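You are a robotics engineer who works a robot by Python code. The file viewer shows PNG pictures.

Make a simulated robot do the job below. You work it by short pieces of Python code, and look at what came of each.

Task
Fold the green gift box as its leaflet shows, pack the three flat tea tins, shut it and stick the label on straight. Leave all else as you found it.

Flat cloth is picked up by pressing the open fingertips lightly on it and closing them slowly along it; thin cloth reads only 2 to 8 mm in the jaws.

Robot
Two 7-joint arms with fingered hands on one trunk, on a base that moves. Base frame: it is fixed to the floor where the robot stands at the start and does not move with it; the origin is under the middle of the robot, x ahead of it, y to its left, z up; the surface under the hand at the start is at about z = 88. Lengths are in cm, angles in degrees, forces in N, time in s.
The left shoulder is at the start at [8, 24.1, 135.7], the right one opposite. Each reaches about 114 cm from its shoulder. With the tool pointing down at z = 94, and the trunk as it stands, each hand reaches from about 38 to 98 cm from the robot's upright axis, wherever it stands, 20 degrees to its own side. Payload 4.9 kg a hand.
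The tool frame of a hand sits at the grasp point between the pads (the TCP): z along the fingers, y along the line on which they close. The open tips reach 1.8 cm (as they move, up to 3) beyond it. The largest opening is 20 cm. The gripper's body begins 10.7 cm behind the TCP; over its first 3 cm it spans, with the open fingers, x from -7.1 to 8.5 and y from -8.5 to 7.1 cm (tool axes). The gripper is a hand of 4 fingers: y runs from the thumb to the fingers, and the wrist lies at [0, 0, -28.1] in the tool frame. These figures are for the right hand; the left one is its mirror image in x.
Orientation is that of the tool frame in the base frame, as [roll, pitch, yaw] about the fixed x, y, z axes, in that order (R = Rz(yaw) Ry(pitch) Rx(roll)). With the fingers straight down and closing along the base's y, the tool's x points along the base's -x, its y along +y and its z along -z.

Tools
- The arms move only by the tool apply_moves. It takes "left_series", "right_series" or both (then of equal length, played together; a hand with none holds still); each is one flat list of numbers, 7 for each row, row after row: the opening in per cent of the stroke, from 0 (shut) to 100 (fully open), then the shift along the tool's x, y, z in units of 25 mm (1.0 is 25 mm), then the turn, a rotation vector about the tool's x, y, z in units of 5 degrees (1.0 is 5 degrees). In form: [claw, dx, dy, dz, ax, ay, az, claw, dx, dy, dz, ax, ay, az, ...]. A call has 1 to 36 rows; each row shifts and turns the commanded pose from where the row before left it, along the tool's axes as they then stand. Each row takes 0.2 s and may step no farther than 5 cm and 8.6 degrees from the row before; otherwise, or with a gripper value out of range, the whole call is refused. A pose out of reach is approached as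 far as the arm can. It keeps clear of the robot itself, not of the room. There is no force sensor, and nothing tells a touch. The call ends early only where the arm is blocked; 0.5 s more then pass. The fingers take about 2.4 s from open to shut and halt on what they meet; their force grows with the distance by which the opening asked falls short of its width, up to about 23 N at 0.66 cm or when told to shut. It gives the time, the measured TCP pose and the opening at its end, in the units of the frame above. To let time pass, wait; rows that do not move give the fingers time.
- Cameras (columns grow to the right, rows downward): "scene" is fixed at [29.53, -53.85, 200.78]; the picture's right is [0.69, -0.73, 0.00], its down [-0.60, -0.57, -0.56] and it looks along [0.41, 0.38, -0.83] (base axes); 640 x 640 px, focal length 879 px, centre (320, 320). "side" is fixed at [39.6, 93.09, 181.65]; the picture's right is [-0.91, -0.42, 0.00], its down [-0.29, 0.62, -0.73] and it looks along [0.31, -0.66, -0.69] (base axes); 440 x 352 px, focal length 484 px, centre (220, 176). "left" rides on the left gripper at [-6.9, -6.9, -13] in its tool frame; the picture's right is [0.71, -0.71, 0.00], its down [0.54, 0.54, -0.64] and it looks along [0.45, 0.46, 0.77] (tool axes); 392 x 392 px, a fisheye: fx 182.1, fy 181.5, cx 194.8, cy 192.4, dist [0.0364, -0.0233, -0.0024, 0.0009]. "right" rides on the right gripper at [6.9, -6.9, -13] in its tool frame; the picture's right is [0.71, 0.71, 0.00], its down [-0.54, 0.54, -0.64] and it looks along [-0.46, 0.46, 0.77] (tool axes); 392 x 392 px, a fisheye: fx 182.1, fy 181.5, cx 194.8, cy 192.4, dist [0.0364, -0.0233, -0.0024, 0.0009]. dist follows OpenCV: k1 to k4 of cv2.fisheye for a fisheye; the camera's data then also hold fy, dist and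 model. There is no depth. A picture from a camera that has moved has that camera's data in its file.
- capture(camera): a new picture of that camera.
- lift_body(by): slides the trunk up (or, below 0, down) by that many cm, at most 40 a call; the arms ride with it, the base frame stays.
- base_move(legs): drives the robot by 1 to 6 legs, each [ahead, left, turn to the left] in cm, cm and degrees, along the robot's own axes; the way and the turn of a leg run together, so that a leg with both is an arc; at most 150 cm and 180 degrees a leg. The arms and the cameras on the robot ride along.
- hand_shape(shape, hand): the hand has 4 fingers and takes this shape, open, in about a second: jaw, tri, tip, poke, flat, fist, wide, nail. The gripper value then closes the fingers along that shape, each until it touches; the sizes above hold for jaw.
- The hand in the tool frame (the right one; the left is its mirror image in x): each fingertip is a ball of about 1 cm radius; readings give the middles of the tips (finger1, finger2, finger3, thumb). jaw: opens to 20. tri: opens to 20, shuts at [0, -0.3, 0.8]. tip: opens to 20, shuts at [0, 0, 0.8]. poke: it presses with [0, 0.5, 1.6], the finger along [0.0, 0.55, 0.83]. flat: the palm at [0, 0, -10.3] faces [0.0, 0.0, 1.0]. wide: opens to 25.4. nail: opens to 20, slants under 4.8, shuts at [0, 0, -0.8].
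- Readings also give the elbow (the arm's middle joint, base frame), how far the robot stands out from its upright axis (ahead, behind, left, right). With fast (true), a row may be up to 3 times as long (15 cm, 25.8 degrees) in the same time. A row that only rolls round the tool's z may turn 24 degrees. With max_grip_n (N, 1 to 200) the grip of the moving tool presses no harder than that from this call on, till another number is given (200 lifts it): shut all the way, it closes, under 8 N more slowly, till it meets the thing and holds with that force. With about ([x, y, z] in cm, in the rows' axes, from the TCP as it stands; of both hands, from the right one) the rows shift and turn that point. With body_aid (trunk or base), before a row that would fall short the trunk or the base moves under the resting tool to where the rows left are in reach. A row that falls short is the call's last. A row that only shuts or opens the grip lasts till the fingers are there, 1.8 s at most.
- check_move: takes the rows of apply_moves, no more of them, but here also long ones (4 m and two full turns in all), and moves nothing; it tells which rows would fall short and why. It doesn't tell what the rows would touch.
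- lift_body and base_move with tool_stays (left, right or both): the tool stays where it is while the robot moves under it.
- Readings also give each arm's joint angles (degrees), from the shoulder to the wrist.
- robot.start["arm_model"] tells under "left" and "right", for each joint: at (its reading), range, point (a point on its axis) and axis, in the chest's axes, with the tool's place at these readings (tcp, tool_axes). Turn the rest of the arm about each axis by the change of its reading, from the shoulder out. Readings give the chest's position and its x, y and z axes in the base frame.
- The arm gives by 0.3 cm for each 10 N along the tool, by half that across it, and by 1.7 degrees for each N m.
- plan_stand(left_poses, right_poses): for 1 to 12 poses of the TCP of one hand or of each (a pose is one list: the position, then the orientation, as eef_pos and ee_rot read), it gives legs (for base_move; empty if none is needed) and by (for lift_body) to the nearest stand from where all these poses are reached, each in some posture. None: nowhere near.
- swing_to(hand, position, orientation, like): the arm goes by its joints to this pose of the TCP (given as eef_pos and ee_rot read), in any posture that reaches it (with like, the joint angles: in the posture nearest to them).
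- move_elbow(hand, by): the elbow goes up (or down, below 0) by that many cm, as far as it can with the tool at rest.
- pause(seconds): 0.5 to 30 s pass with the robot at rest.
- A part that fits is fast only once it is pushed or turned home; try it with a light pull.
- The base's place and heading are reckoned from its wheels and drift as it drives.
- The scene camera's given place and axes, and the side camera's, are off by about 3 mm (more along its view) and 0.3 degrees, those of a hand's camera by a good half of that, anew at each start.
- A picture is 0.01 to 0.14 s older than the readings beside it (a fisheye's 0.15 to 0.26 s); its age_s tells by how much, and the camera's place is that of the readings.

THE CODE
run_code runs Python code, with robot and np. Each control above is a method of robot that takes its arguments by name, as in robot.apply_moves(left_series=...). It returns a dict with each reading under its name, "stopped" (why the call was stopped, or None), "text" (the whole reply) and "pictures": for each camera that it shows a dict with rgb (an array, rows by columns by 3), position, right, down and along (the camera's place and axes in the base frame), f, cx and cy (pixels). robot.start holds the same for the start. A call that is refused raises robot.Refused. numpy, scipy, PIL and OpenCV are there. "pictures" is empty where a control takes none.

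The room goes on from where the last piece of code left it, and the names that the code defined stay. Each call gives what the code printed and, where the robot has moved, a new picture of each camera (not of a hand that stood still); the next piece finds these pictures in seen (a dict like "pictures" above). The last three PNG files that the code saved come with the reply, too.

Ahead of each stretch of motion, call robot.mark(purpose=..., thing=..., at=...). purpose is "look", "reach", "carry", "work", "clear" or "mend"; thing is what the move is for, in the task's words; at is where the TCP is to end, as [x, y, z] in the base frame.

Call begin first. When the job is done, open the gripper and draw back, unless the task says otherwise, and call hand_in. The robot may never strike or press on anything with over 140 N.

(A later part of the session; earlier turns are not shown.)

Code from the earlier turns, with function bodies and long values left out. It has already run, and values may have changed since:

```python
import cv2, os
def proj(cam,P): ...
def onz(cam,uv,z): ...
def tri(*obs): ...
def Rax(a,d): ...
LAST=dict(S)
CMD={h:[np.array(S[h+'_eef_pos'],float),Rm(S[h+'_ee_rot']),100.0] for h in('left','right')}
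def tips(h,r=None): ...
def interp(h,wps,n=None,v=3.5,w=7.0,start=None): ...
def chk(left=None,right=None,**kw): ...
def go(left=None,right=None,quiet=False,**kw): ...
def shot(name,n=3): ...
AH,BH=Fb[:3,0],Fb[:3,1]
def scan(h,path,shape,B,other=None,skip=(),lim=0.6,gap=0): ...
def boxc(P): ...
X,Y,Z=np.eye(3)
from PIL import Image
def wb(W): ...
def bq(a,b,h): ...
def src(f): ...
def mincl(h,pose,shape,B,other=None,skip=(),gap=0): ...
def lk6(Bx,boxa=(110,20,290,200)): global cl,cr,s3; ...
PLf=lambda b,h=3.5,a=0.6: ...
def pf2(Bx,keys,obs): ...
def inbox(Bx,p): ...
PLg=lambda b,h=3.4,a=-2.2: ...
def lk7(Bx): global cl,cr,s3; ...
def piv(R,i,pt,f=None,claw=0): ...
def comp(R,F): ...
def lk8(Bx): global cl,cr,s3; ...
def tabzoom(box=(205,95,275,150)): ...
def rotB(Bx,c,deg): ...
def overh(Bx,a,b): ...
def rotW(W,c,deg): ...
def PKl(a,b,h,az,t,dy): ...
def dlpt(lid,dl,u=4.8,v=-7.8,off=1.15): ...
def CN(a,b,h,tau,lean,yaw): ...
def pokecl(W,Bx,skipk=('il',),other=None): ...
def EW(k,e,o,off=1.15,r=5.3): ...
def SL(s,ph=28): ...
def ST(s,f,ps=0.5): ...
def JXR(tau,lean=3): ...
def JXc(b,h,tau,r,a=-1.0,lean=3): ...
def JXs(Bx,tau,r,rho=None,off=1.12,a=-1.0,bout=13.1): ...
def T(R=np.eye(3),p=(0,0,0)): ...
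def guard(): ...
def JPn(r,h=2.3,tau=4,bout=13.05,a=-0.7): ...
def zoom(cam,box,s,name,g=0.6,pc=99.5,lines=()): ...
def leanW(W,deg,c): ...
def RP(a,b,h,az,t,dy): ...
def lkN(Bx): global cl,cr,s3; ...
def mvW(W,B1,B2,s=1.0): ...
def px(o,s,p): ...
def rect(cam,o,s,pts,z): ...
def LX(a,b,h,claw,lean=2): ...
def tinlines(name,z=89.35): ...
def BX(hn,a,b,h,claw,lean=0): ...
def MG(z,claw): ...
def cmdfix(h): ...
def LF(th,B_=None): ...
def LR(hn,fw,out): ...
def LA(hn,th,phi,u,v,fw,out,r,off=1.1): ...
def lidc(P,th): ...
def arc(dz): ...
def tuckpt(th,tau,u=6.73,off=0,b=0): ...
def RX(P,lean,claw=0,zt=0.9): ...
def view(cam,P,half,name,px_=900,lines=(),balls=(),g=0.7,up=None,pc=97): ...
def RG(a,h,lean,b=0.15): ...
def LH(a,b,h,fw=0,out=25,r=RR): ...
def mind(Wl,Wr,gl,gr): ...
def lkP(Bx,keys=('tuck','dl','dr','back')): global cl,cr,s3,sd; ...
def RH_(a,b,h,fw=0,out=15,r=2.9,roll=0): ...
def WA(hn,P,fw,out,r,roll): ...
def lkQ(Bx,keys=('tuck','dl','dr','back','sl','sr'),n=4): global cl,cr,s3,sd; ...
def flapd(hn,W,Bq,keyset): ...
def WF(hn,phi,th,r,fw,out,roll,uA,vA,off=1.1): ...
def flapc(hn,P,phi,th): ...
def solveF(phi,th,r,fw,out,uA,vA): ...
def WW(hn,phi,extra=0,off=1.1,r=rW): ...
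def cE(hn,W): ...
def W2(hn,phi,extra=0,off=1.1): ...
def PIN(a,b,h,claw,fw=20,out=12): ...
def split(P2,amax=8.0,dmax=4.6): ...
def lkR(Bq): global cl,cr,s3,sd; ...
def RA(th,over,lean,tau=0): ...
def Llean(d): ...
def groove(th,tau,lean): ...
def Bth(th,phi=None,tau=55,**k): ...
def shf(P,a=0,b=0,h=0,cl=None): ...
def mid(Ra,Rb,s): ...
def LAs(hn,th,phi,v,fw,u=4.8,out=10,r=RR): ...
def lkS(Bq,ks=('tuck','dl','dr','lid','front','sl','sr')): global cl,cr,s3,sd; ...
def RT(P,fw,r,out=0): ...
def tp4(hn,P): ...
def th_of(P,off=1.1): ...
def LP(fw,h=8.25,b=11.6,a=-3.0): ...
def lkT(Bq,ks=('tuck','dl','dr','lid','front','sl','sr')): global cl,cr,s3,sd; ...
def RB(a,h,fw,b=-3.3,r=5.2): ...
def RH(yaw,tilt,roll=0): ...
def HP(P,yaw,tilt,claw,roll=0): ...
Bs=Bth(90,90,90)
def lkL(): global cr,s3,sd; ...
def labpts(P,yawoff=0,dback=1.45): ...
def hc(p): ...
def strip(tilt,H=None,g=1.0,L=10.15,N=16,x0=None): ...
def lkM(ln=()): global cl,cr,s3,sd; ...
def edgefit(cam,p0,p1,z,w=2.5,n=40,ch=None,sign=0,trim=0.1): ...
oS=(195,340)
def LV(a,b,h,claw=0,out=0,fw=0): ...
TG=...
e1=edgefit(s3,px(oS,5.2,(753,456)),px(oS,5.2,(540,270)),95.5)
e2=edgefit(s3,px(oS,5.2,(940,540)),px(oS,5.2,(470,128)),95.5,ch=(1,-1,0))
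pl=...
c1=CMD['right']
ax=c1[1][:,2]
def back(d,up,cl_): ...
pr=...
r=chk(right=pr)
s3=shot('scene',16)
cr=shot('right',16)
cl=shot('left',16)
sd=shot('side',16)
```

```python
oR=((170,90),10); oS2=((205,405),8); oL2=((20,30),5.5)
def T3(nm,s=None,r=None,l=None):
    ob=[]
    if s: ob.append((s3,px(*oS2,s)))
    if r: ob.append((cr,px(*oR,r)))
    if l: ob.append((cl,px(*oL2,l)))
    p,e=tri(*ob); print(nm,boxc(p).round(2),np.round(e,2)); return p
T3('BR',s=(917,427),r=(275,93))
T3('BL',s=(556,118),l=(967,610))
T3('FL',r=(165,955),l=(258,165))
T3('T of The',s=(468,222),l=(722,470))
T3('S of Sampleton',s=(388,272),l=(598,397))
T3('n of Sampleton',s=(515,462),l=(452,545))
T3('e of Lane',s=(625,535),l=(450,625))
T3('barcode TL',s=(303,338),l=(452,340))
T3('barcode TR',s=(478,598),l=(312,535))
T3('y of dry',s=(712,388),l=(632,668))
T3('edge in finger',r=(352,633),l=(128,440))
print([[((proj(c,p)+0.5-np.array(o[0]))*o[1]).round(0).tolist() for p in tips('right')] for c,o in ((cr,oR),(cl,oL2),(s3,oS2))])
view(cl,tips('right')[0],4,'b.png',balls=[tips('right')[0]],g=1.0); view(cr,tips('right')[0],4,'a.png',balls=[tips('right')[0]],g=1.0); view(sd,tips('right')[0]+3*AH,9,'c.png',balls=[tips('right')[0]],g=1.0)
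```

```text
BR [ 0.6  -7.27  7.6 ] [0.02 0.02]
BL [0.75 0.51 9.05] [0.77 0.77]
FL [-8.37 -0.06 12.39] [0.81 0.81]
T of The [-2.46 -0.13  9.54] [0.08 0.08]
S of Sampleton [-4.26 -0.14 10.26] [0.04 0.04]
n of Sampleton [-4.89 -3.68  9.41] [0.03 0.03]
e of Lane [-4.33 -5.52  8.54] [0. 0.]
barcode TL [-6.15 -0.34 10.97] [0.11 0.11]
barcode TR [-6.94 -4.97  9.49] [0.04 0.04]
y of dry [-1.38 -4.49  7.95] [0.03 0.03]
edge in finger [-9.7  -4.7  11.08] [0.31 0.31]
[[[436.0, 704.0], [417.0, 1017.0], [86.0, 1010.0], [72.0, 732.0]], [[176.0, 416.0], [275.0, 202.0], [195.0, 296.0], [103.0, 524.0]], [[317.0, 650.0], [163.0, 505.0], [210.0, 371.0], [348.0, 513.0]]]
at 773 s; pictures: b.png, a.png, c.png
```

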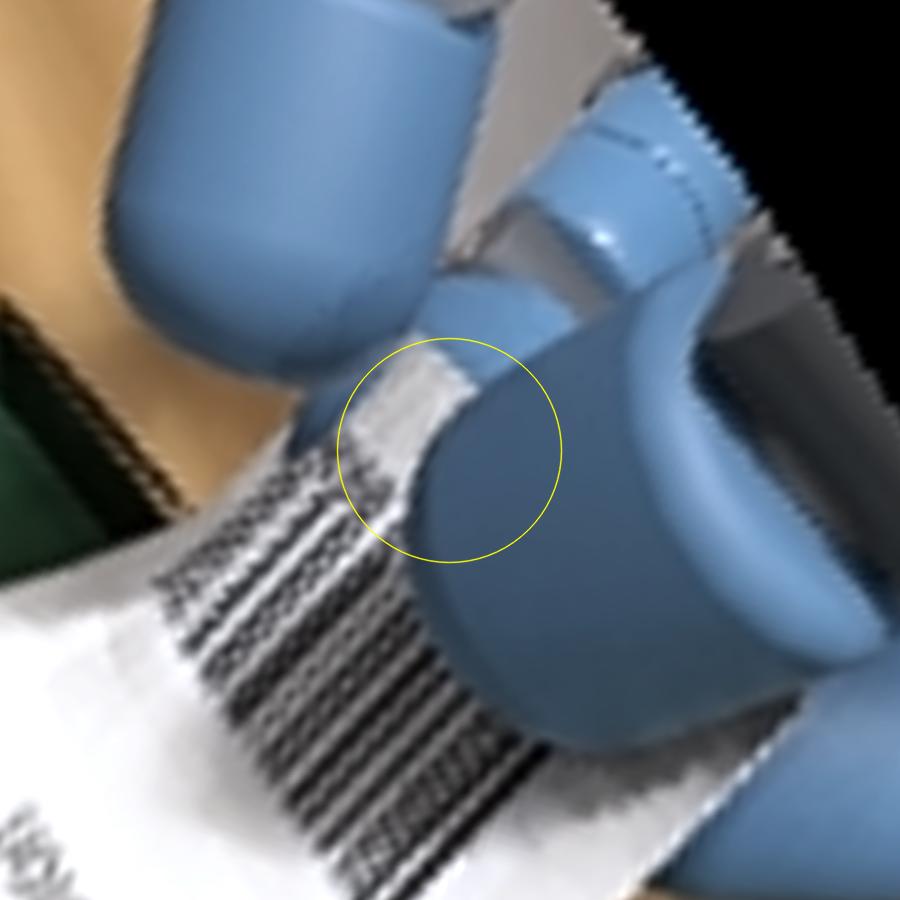

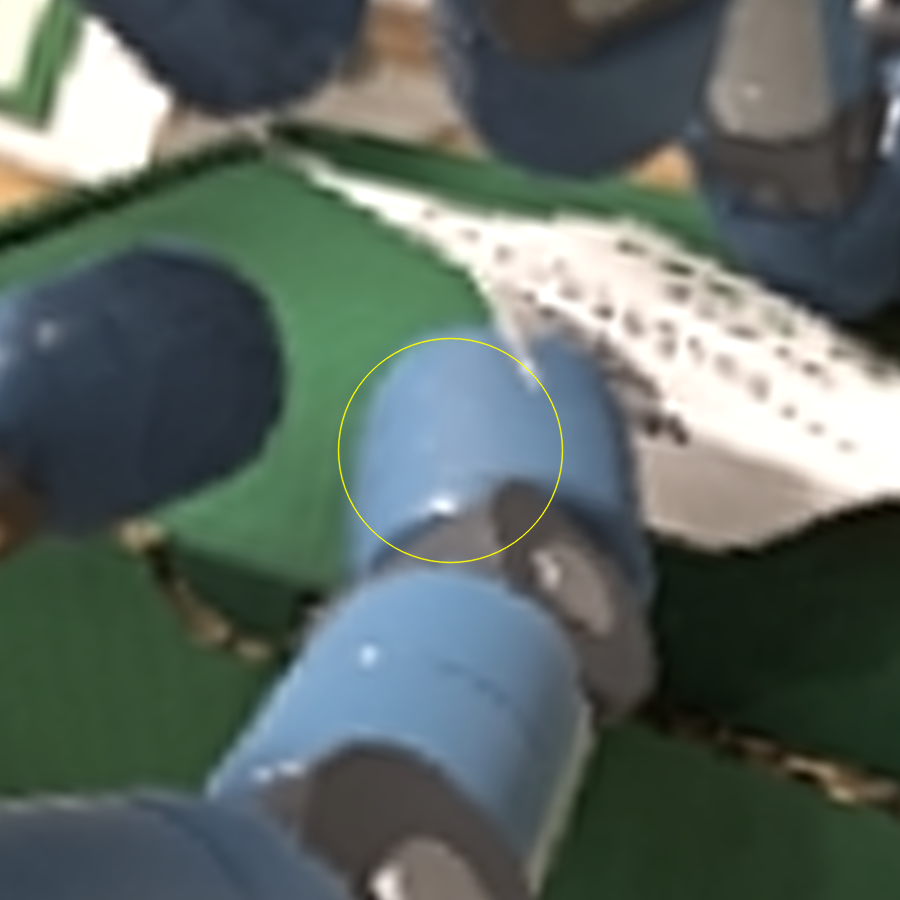

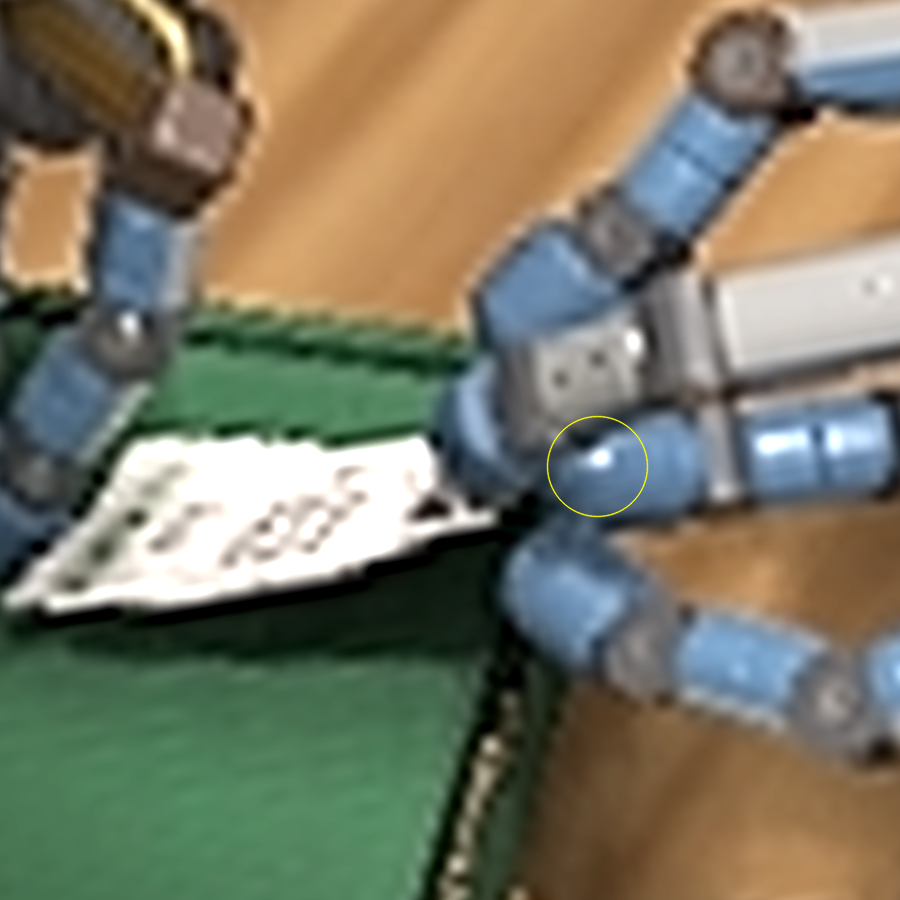

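```python
print('BL on lid',boxc(onz(cl,px(*oL2,(967,610)),95.6)).round(2))
T3('BL r+l',r=(172,580),l=(967,610))
T3('kink',s=(795,283),r=(262,262))
T3('kink2',s=(750,222),r=(235,345))
T3('H of HERB',l=(868,585),r=(195,570))
print('box right outer',edgefit(s3,px(oS,5.2,(556,960)),px(oS,5.2,(971,570)),95.6,w=2,sign=-1))
print('lid back',edgefit(s3,px(oS,5.2,(935,545)),px(oS,5.2,(810,432)),95.5,ch=(1,-1,0)))
print('lid right gap',edgefit(s3,px(oS,5.2,(526,955)),px(oS,5.2,(936,552)),95.45,w=2,sign=-1))
view(s3,bq(1.5,-3,8),5,'c.png',balls=tips('left'),g=1.0); view(cr,bq(1.5,-3,8),6,'a.png',balls=tips('left'),g=0.8); view(sd,bq(1.5,-3,8),7,'b.png',balls=tips('left'),g=1.0)
```

```text
BL on lid [ 2.07 -0.08  7.5 ]
BL r+l [1.72 0.25 8.74] [0.08 0.08]
kink [ 1.07 -4.43  7.66] [0.39 0.39]
kink2 [ 1.25 -3.2   7.98] [0.37 0.37]
H of HERB [ 0.4  -0.48  8.82] [0.12 0.12]
box right outer (np.float64(-0.6669926378299705), array([ -0.23, -12.18,   7.5 ]), 0.068)
lid back (np.float64(88.60188842181579), array([ 7.25, -8.82,  7.4 ]), 0.005)
lid right gap (np.float64(-0.8380503226462208), array([ -0.5 , -11.08,   7.35]), 0.014)
at 773 s; pictures: c.png, a.png, b.png
```

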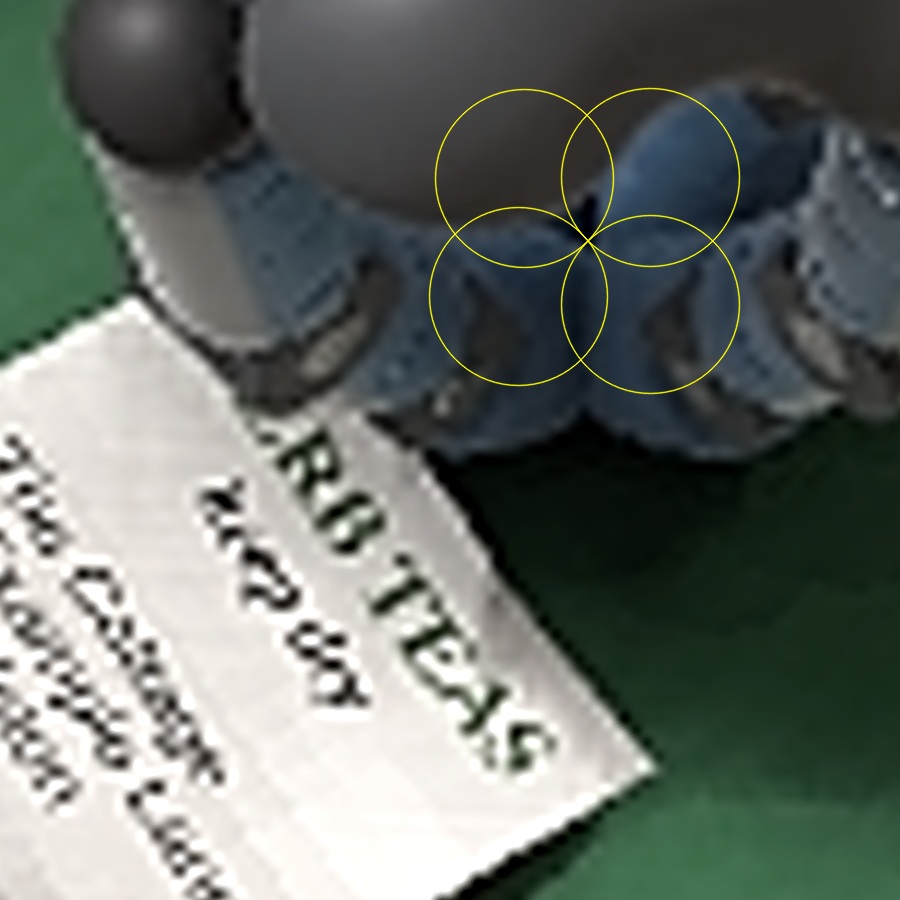

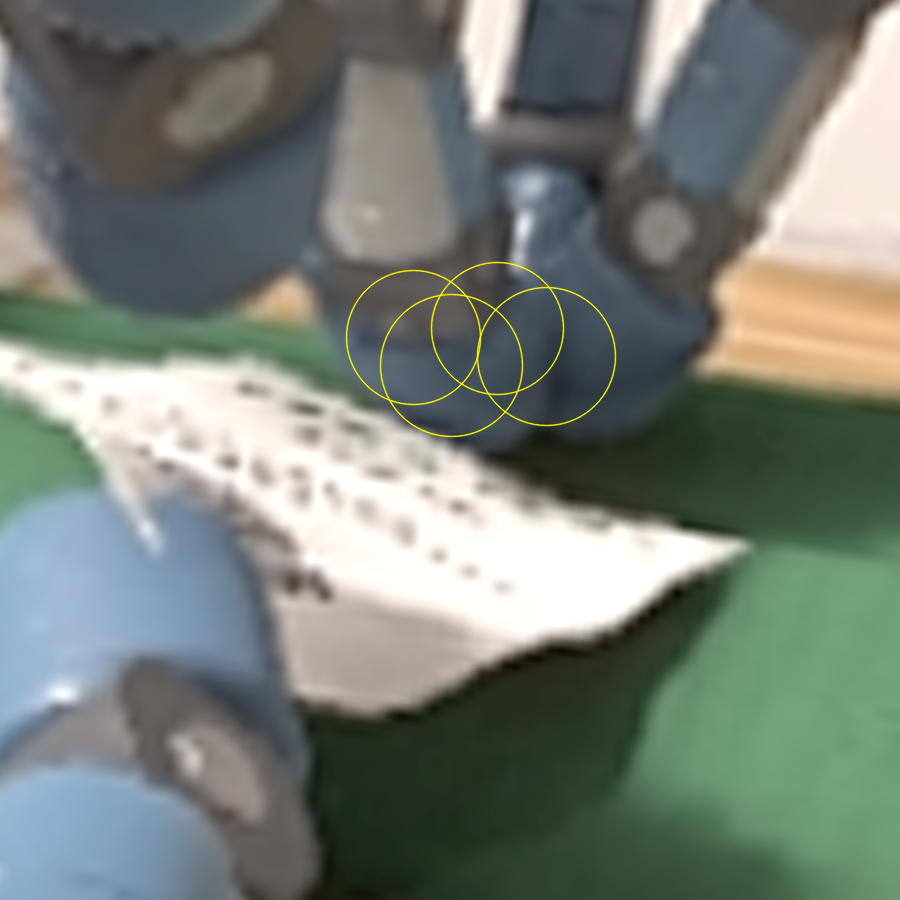

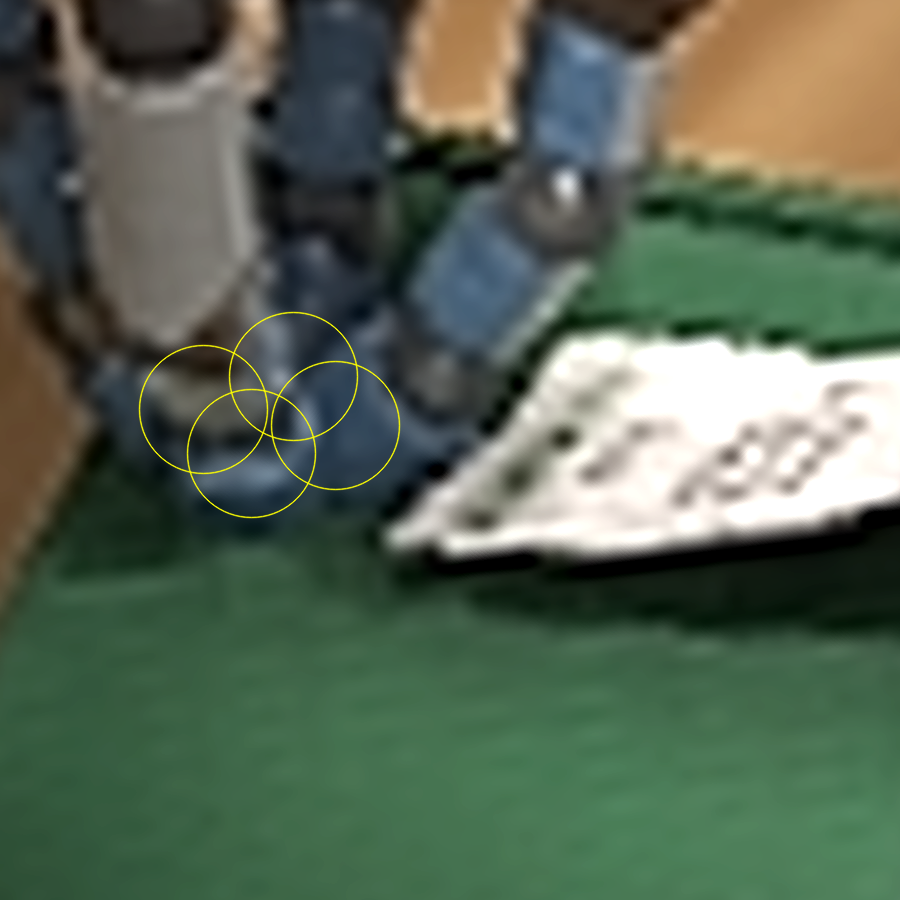

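```python
def enh(cam,box,s,name,lo=None,hi=None):
    im=cam['rgb'].astype(float).mean(2)[box[1]:box[3],box[0]:box[2]]
    hi=hi or np.percentile(im,99.5); lo=lo or hi*0.82
    im=np.clip((im-lo)/(hi-lo),0,1)*255
    Image.fromarray(cv2.resize(im.astype(np.uint8),None,fx=s,fy=s,interpolation=cv2.INTER_CUBIC)).save(name)
s3=shot('scene',30); cl=shot('left',30)
enh(s3,(225,410,325,505),10,'c.png'); enh(cl,(35,50,205,180),6,'b.png')
```

```text
at 773 s; pictures: c.png, b.png
```

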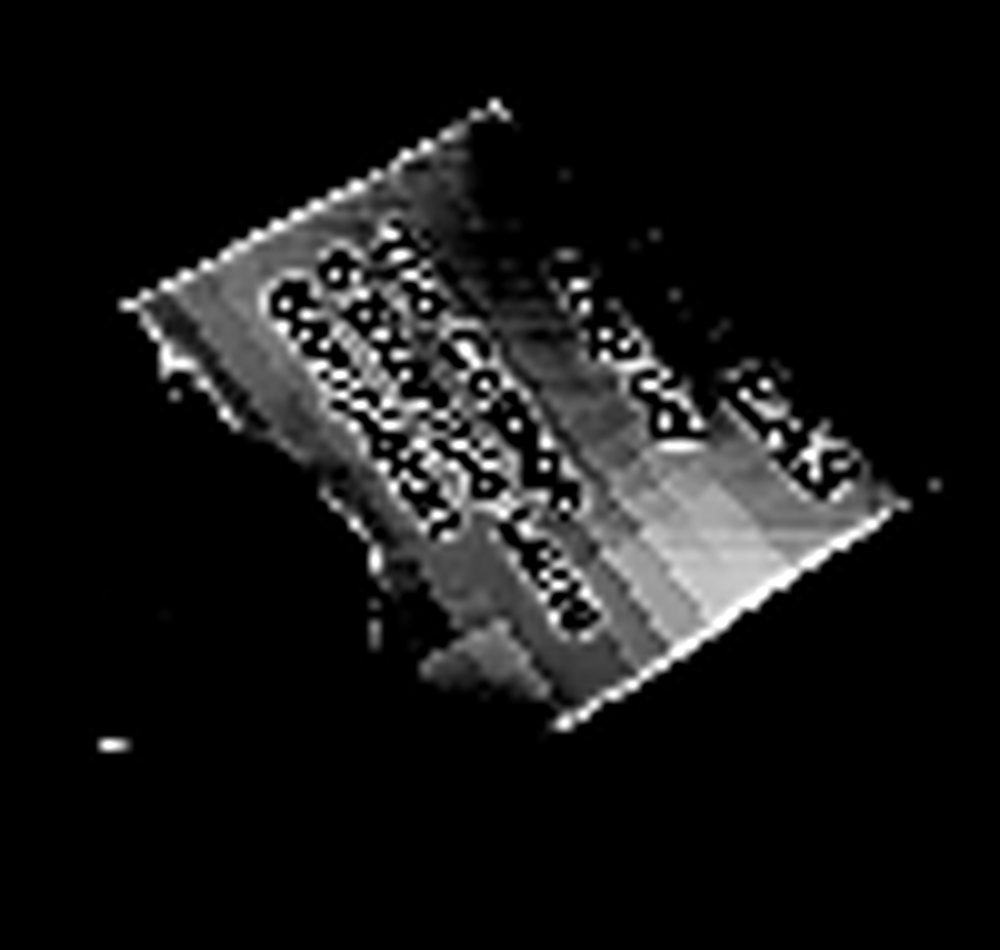

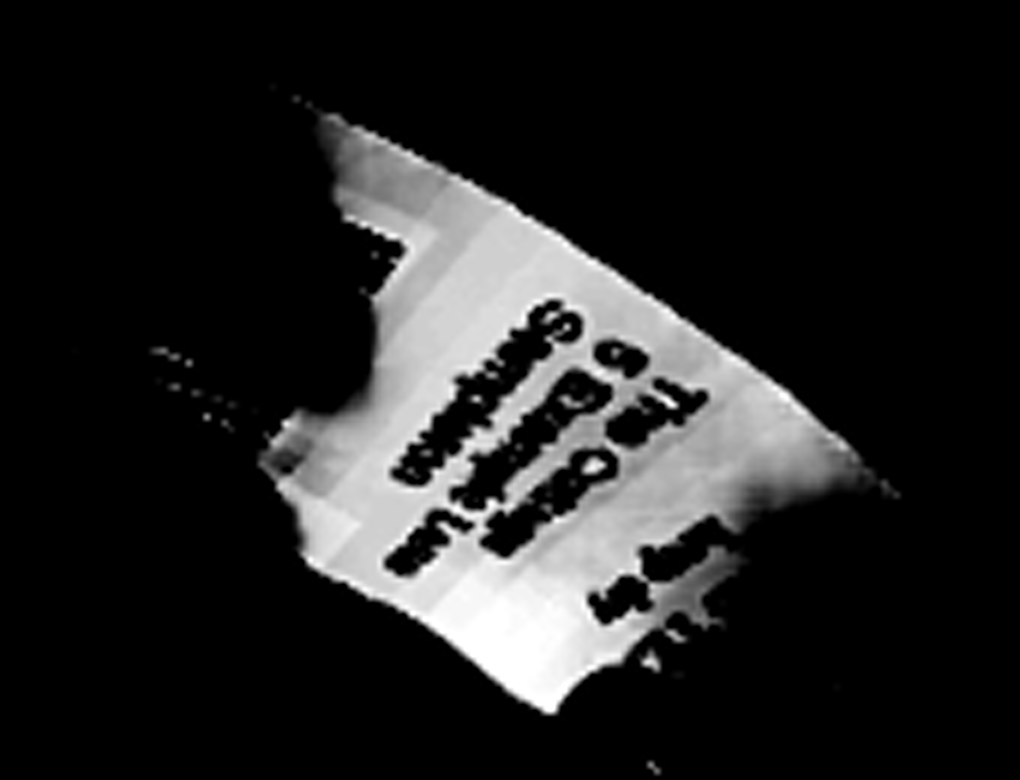

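```python
c1=CMD['right']
pr=[[c1[0]+z*Z+d*AH,c1[1],14] for z,d in [(0.3,0.03),(0.8,0.1),(1.4,0.2),(1.9,0.3),(2.1,0.35)]]
pl=[LV(4.15,-2.3,9.2),LV(4.3,-1.6,10.8),LV(4.4,0.6,13),LV(4.4,3.6,14.8),LV(4.4,5.0,15.3)]
r=chk(left=pl,right=pr)
def lkN(ln=()):
    global s3,sd,cr,cl
    s3=shot('scene',12); sd=shot('side',6); cr=shot('right',8); cl=shot('left',8)
    print('R',[boxc(p).round(2).tolist() for p in tips('right')],'\nL',[boxc(p).round(2).tolist() for p in tips('left')])
    zoom(s3,(195,340,385,530),5.2,'c.png',lines=ln,g=0.9); zoom(cr,(150,70,270,220),7.5,'a.png',g=0.9); zoom(cl,(50,80,230,230),5.5,'b.png',lines=ln,g=0.9)
if 'every row' in r['text']:
    robot.mark(purpose='mend',thing='label',at=pr[-1][0].round(1).tolist())
    go(left=pl,right=pr)
    lkN()
```

```text
every row is in reach
left fingertips at the last pose, as now bent (base frame): [[68.6, -8.2, 103.3], [69.5, -9.2, 103.3], [70.7, -8.2, 103.3], [69.7, -7.2, 103.4]]
right fingertips at the last pose, as now bent (base frame): [[55.9, -17.1, 100.5], [56.0, -13.8, 100.6], [57.2, -13.8, 103.6], [57.2, -17.1, 103.6]]
t 775.6 stopped None
left jaw p [ 69.76  -8.29 104.27] err [0.12 0.09 0.07] rerr [-0.41 -0.39 -0.3 ] gap 0.0 q [7.5, 99.5, -117.5, 83.4, 103.4, -63.6, -20.7] elb [52.53, 26.25, 149.65]
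   tips tool [[-1.08, -0.01, 0.98], [0.01, 0.97, 1.0], [1.04, -0.11, 1.04], [-0.02, -1.01, 0.94]]
   tips base [[68.69, -8.26, 103.28], [69.75, -9.27, 103.28], [70.81, -8.21, 103.24], [69.77, -7.29, 103.32]]
right jaw p [ 55.8  -15.3  102.29] err [ 0.    0.13 -0.13] rerr [ 0.22  0.2  -0.08] gap 2.88 q [61.1, 61.4, -138.6, 137.9, -32.2, -91.0, -39.0] elb [28.71, -55.93, 120.01]
   tips tool [[2.47, 0.01, 0.77], [-0.05, 2.36, 0.81], [-2.32, 0.04, 0.88], [0.03, -2.2, 0.75]]
   tips base [[55.83, -17.03, 100.37], [55.95, -13.59, 100.48], [57.24, -13.65, 103.46], [57.06, -16.9, 103.42]]
R [[-9.25, -3.89, 12.27], [-9.19, -0.45, 12.38], [-7.9, -0.49, 15.36], [-8.03, -3.74, 15.32]] 
L [[3.45, 5.1, 15.18], [4.53, 4.11, 15.18], [5.57, 5.19, 15.14], [4.51, 6.09, 15.22]]
at 776 s; pictures: scene, right, left, side, c.png, a.png, b.png
```

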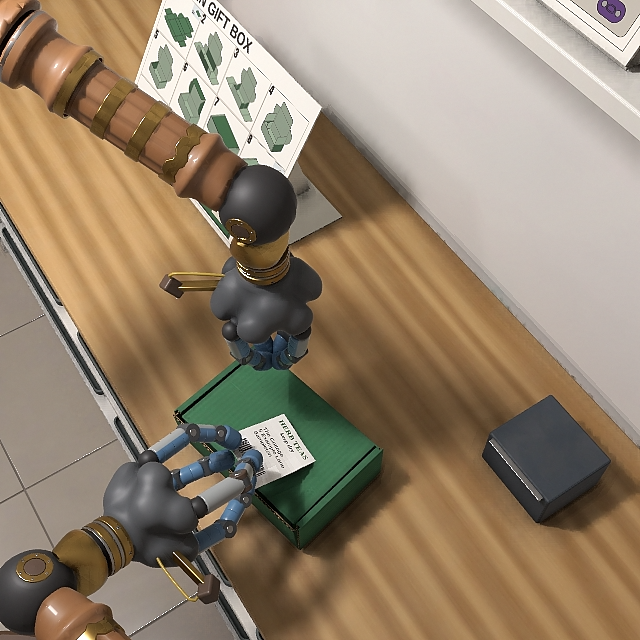

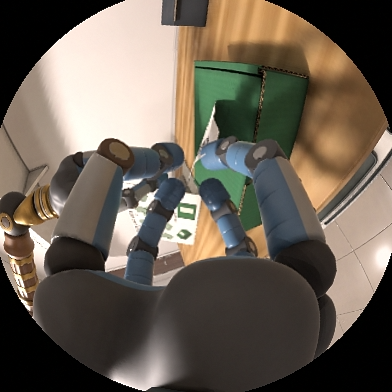

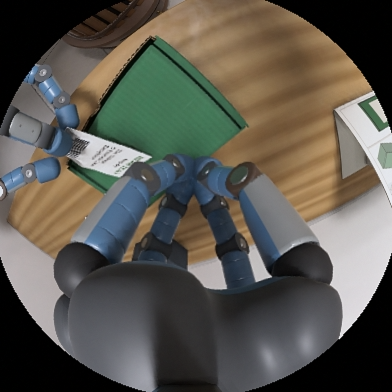

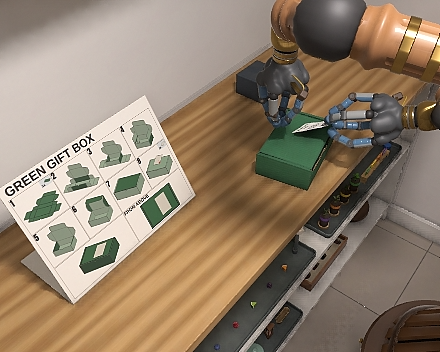

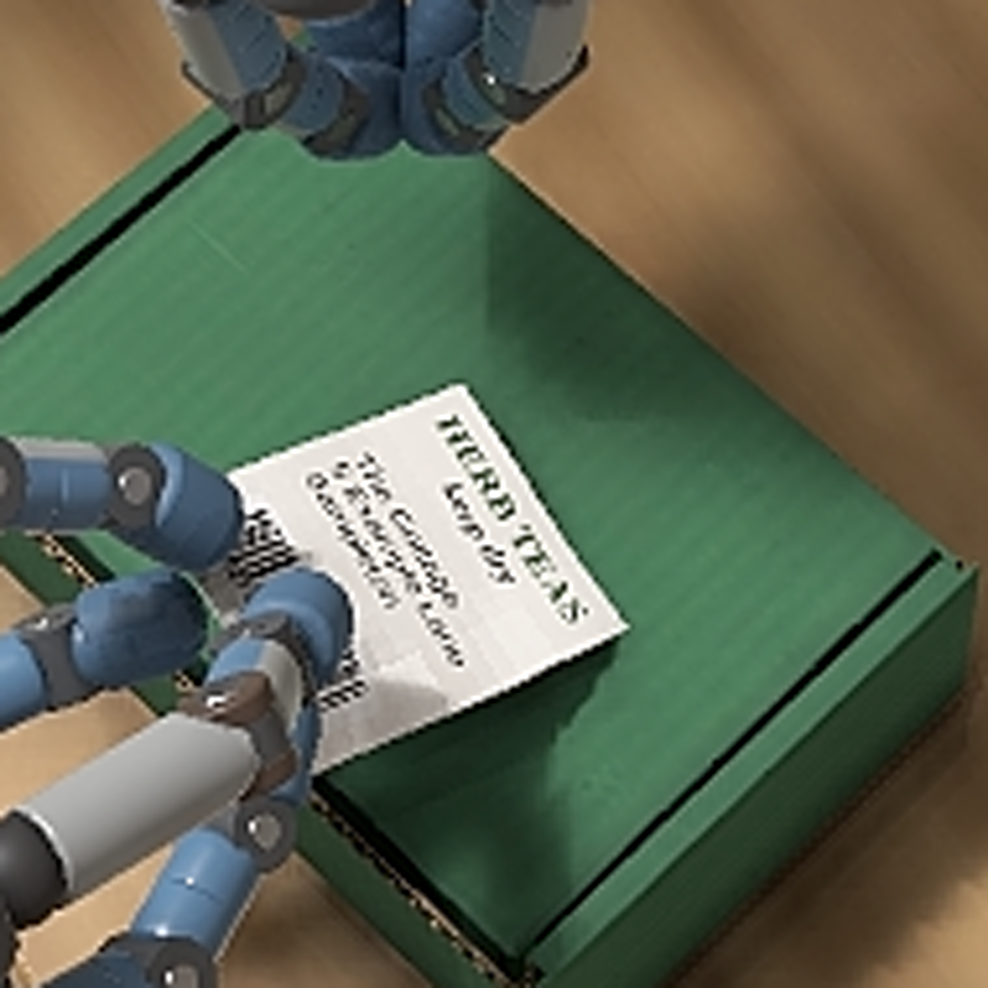

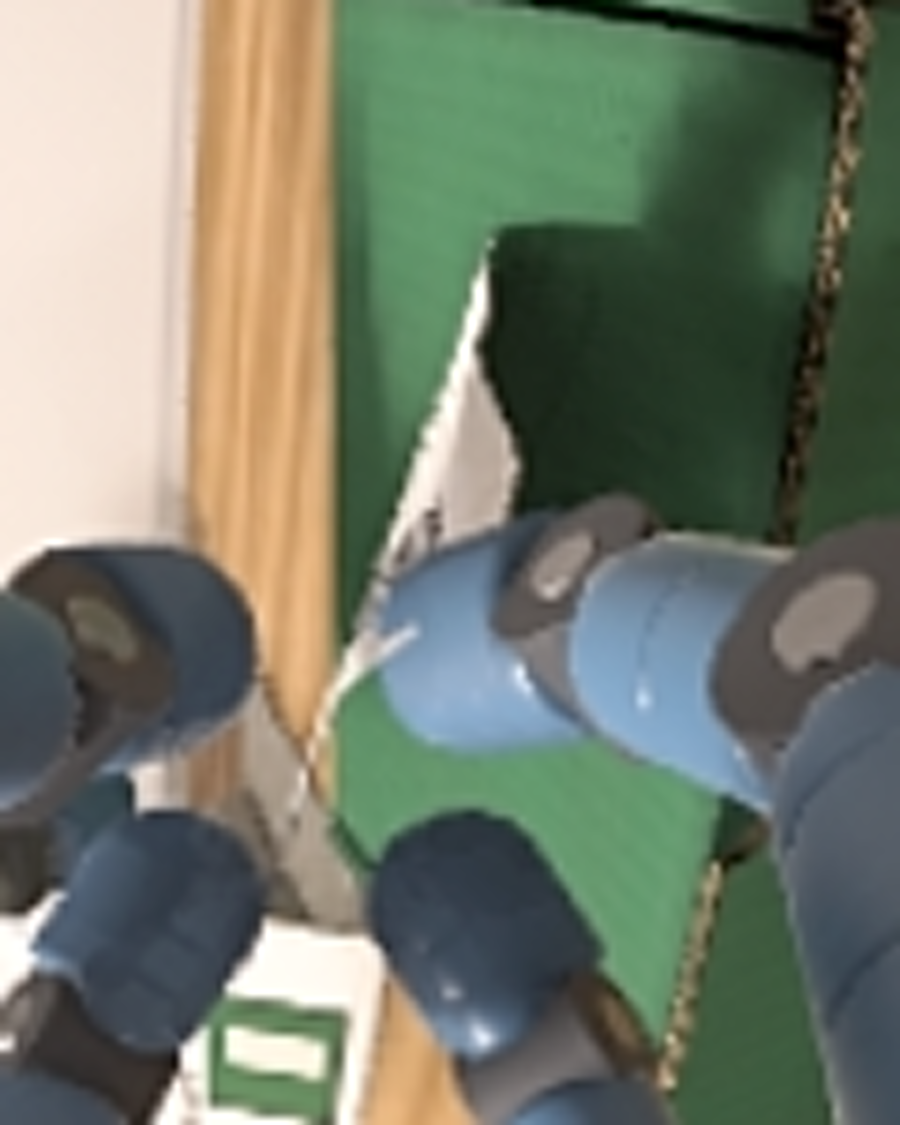

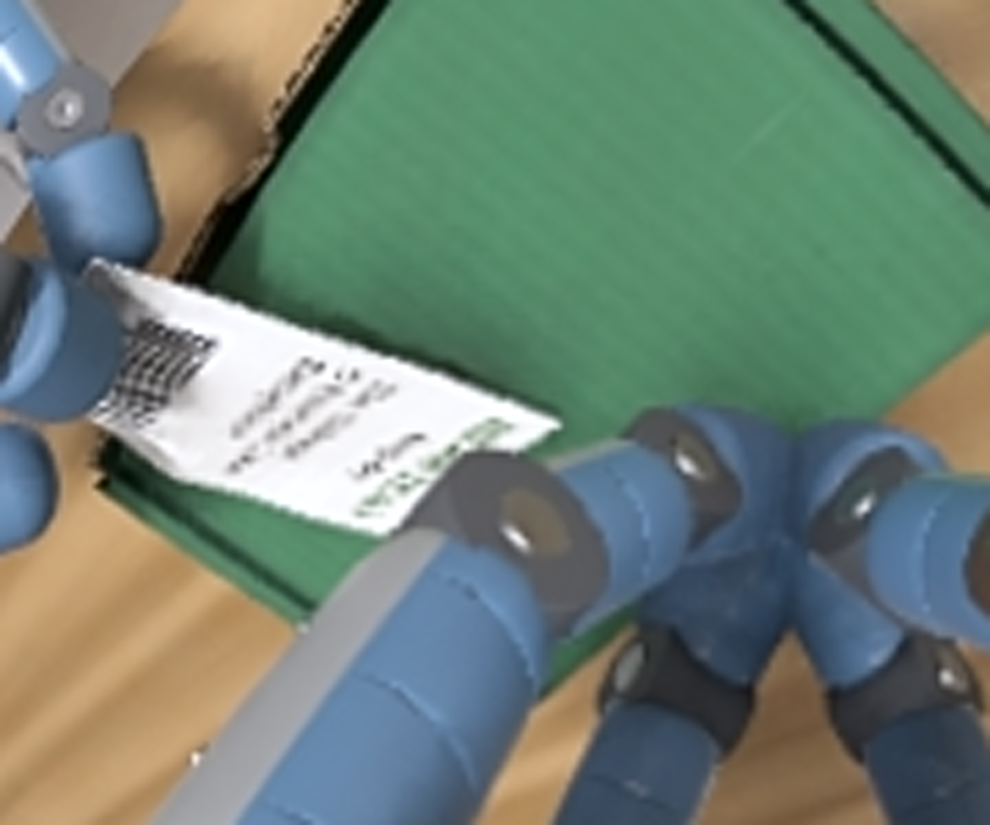

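```python
oL3=((50,80),5.5); oR3=((150,70),7.5)
def T2(nm,s=None,l=None,r=None):
    ob=[]
    if s: ob.append((s3,px(oS,5.2,s)))
    if l: ob.append((cl,px(*oL3,l)))
    if r: ob.append((cr,px(*oR3,r)))
    p,e=tri(*ob); print(nm,boxc(p).round(2),np.round(e,2)); return p
pts={}
pts['BR']=T2('BR',(629,628),(388,533)); T2('BR sr',(629,628),None,(494,235))
pts['BL']=T2('BL',(463,383),(561,425))
pts['S']=T2('S',(313,480),(312,363)); pts['e']=T2('e',(462,660),(232,467)); pts['TL']=T2('bTL',(262,508),(217,342))
pts['T']=T2('T',(366,458),(391,391))
pts['FL']=T2('FL',None,(92,260),(290,848))
T2('dip',(420,732),(178,478)); T2('dip lr',None,(178,478),(522,462))
view(s3,tips('right')[0],4,'c.png',balls=[tips('right')[0]],g=1.0); view(cl,tips('right')[0],4.5,'b.png',balls=[tips('right')[0]],g=1.0); view(sd,tips('right')[0]+3*AH,8,'a.png',balls=[tips('right')[0]],g=1.0)
```

```text
BR [ 0.2  -6.96  7.03] [0.01 0.01]
BR sr [ 0.1  -7.11  7.37] [0.04 0.04]
BL [1.54 0.29 8.73] [0.02 0.02]
S [-3.9  -0.22 11.8 ] [0.05 0.05]
e [-4.27 -5.58  9.97] [0.07 0.07]
bTL [-5.64 -0.34 12.93] [0.03 0.03]
T [-2.24 -0.31 10.8 ] [0.07 0.07]
FL [-8.03 -0.56 13.82] [0.75 0.75]
dip [-5.84 -6.43 10.26] [0.49 0.49]
dip lr [-5.67 -5.8  10.41] [0.61 0.61]
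at 776 s; pictures: c.png, b.png, a.png
```

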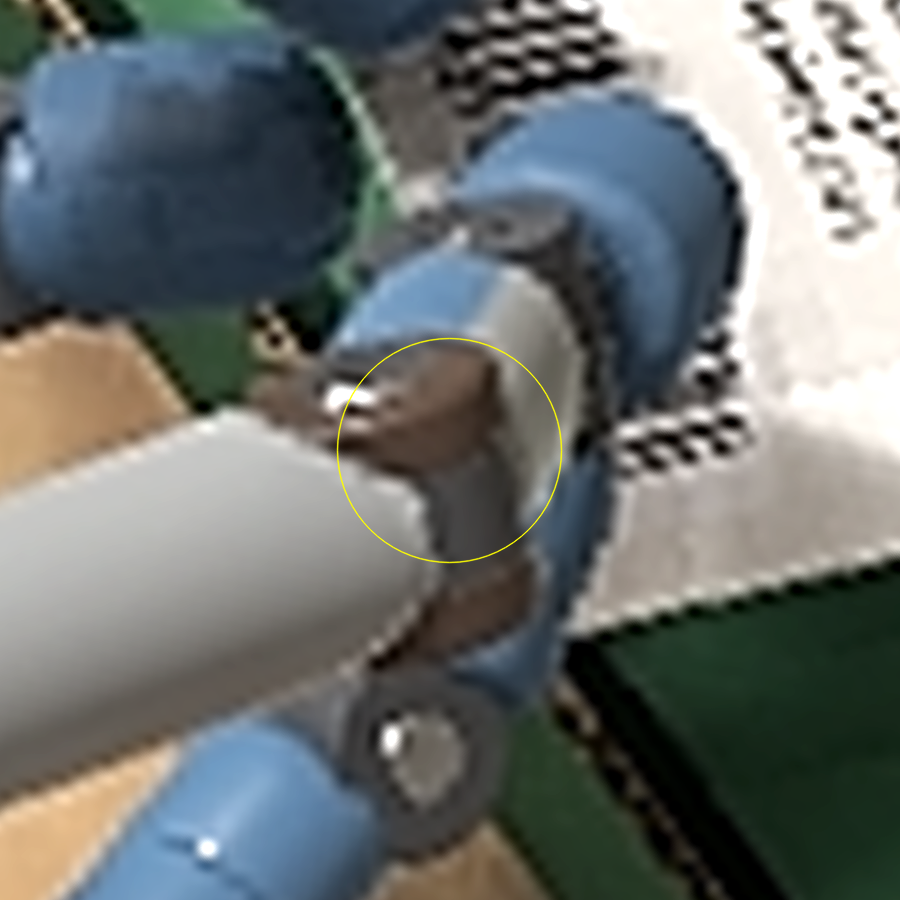

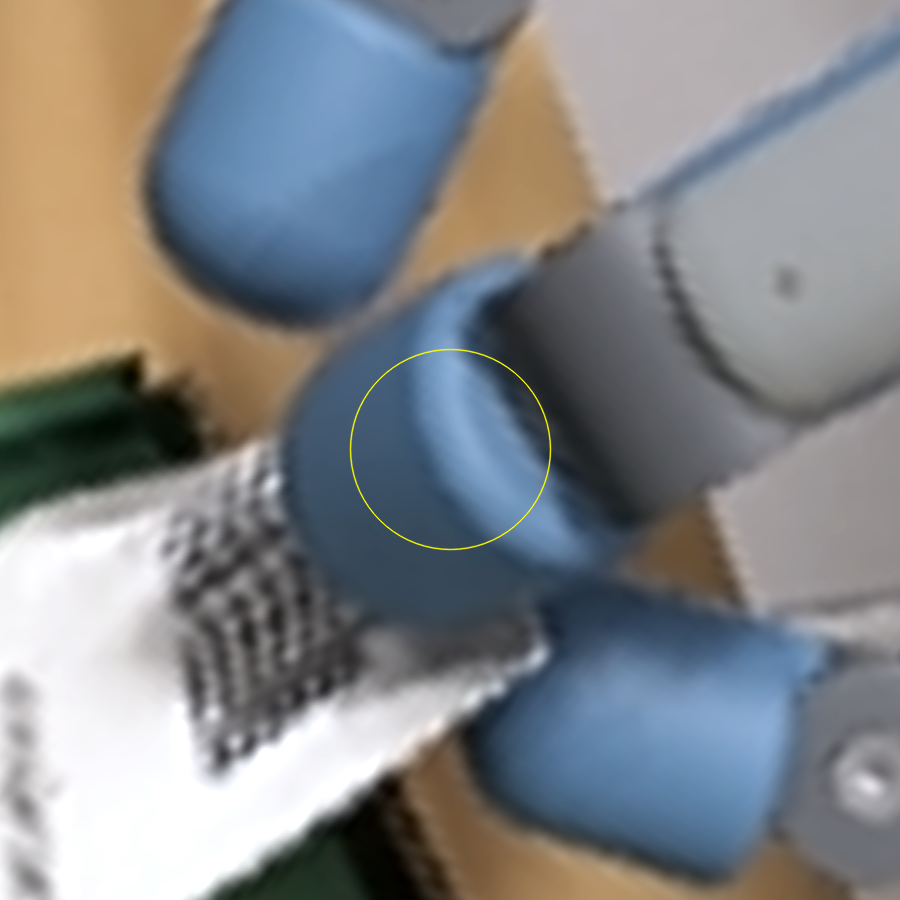

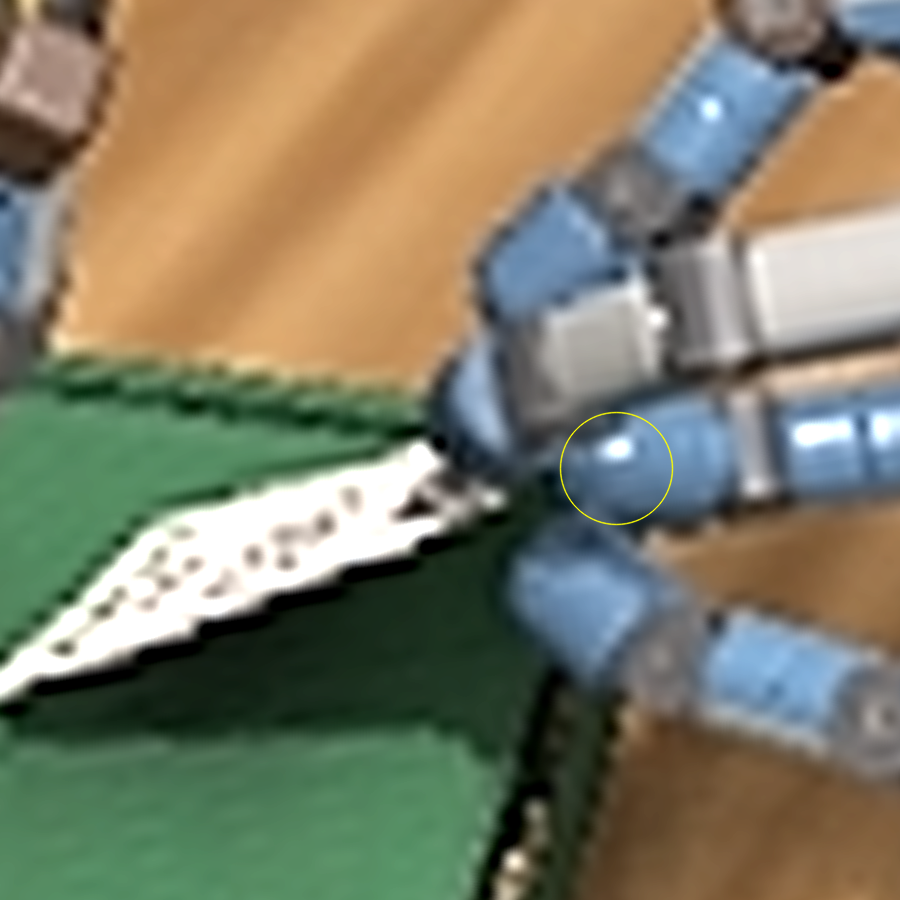

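```python
TCa,TCb=-0.43,-2.32
TG=np.array([bq(TCa+da,TCb+db,7.4) for da,db in [(-5.78,3.83),(-5.78,-3.83),(5.78,-3.83),(5.78,3.83),(-5.78,3.83)]])
c1=CMD['right']; F1off=np.array([2.43,0,0.8]); f1c=c1[0]+c1[1]@F1off
ell=AH*0.866*np.cos(np.radians(-3.5))+BH*0.866*np.sin(np.radians(-3.5))-0.5*Z
Rc=Rax(Z,3.5)@Rax(ell,-16)
far=bq(0.755,-3.47,8.23)-tips('right')[0]; wv=bq(1.41,0.16,9.08)-bq(0.1,-7.1,7.38)
far2=Rc@far; print('far vec',(np.array([far2@AH,far2@BH,far2[2]])).round(2),'w',np.round([(Rc@wv)@AH,(Rc@wv)@BH,(Rc@wv)[2]],2))
R2=Rc@c1[1]
def RF(a,b,h,R,claw=14): return [bq(a,b,h)-R@np.array([1.03+claw/10,0,0.8]),R,claw]
b1=TCb-far2@BH
H1=RF(TCa+5.78-9.8,b1,13.6,R2)
print([boxc(p).round(2).tolist() for p in tp4('right',H1)])
pr=interp('right',[[c1[0]+1.2*Z+0.5*AH,mid(c1[1],R2,0.3),14],shf(H1,-1.5,0,0.5),H1],v=1.3,w=4)
print(len(pr),[round(float(mind(CMD['left'],P,0,2.8)[0]),1) for P in pr])
r=chk(right=pr)
if 'every row' in r['text']:
    robot.mark(purpose='mend',thing='label',at=pr[-1][0].round(1).tolist())
    go(right=pr)
    lkN([TG])
```

```text
far vec [ 9.79  1.4  -4.34] w [-0.18  7.57 -0.11]
[[-4.45, -3.7, 13.61], [-5.15, -0.47, 12.81], [-3.95, 0.54, 15.82], [-3.26, -2.69, 16.63]]
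8 [8.9, 8.3, 8.0, 7.5, 7.0, 6.5, 5.9, 5.7]
every row is in reach
right fingertips at the last pose, as now bent (base frame): [[60.7, -16.9, 101.7], [60.1, -13.7, 101.0], [61.2, -12.8, 103.9], [61.8, -15.9, 104.6]]
t 777.6 stopped None
right jaw p [ 60.21 -14.62 103.11] err [ 0.02  0.25 -0.02] rerr [-0.18  0.13 -0.2 ] gap 2.88 q [55.5, 70.7, -134.6, 135.8, -24.0, -84.0, -48.5] elb [33.97, -56.39, 126.67]
   tips tool [[2.47, 0.01, 0.77], [-0.05, 2.36, 0.81], [-2.32, 0.04, 0.88], [0.03, -2.2, 0.75]]
   tips base [[60.61, -16.73, 101.67], [60.05, -13.41, 100.93], [61.28, -12.49, 103.79], [61.74, -15.61, 104.55]]
R [[-4.48, -3.51, 13.57], [-5.1, -0.2, 12.83], [-3.88, 0.74, 15.69], [-3.37, -2.37, 16.45]] 
L [[3.45, 5.09, 15.17], [4.53, 4.1, 15.17], [5.57, 5.18, 15.13], [4.51, 6.08, 15.21]]
at 778 s; pictures: scene, right, side, c.png, a.png, b.png
```

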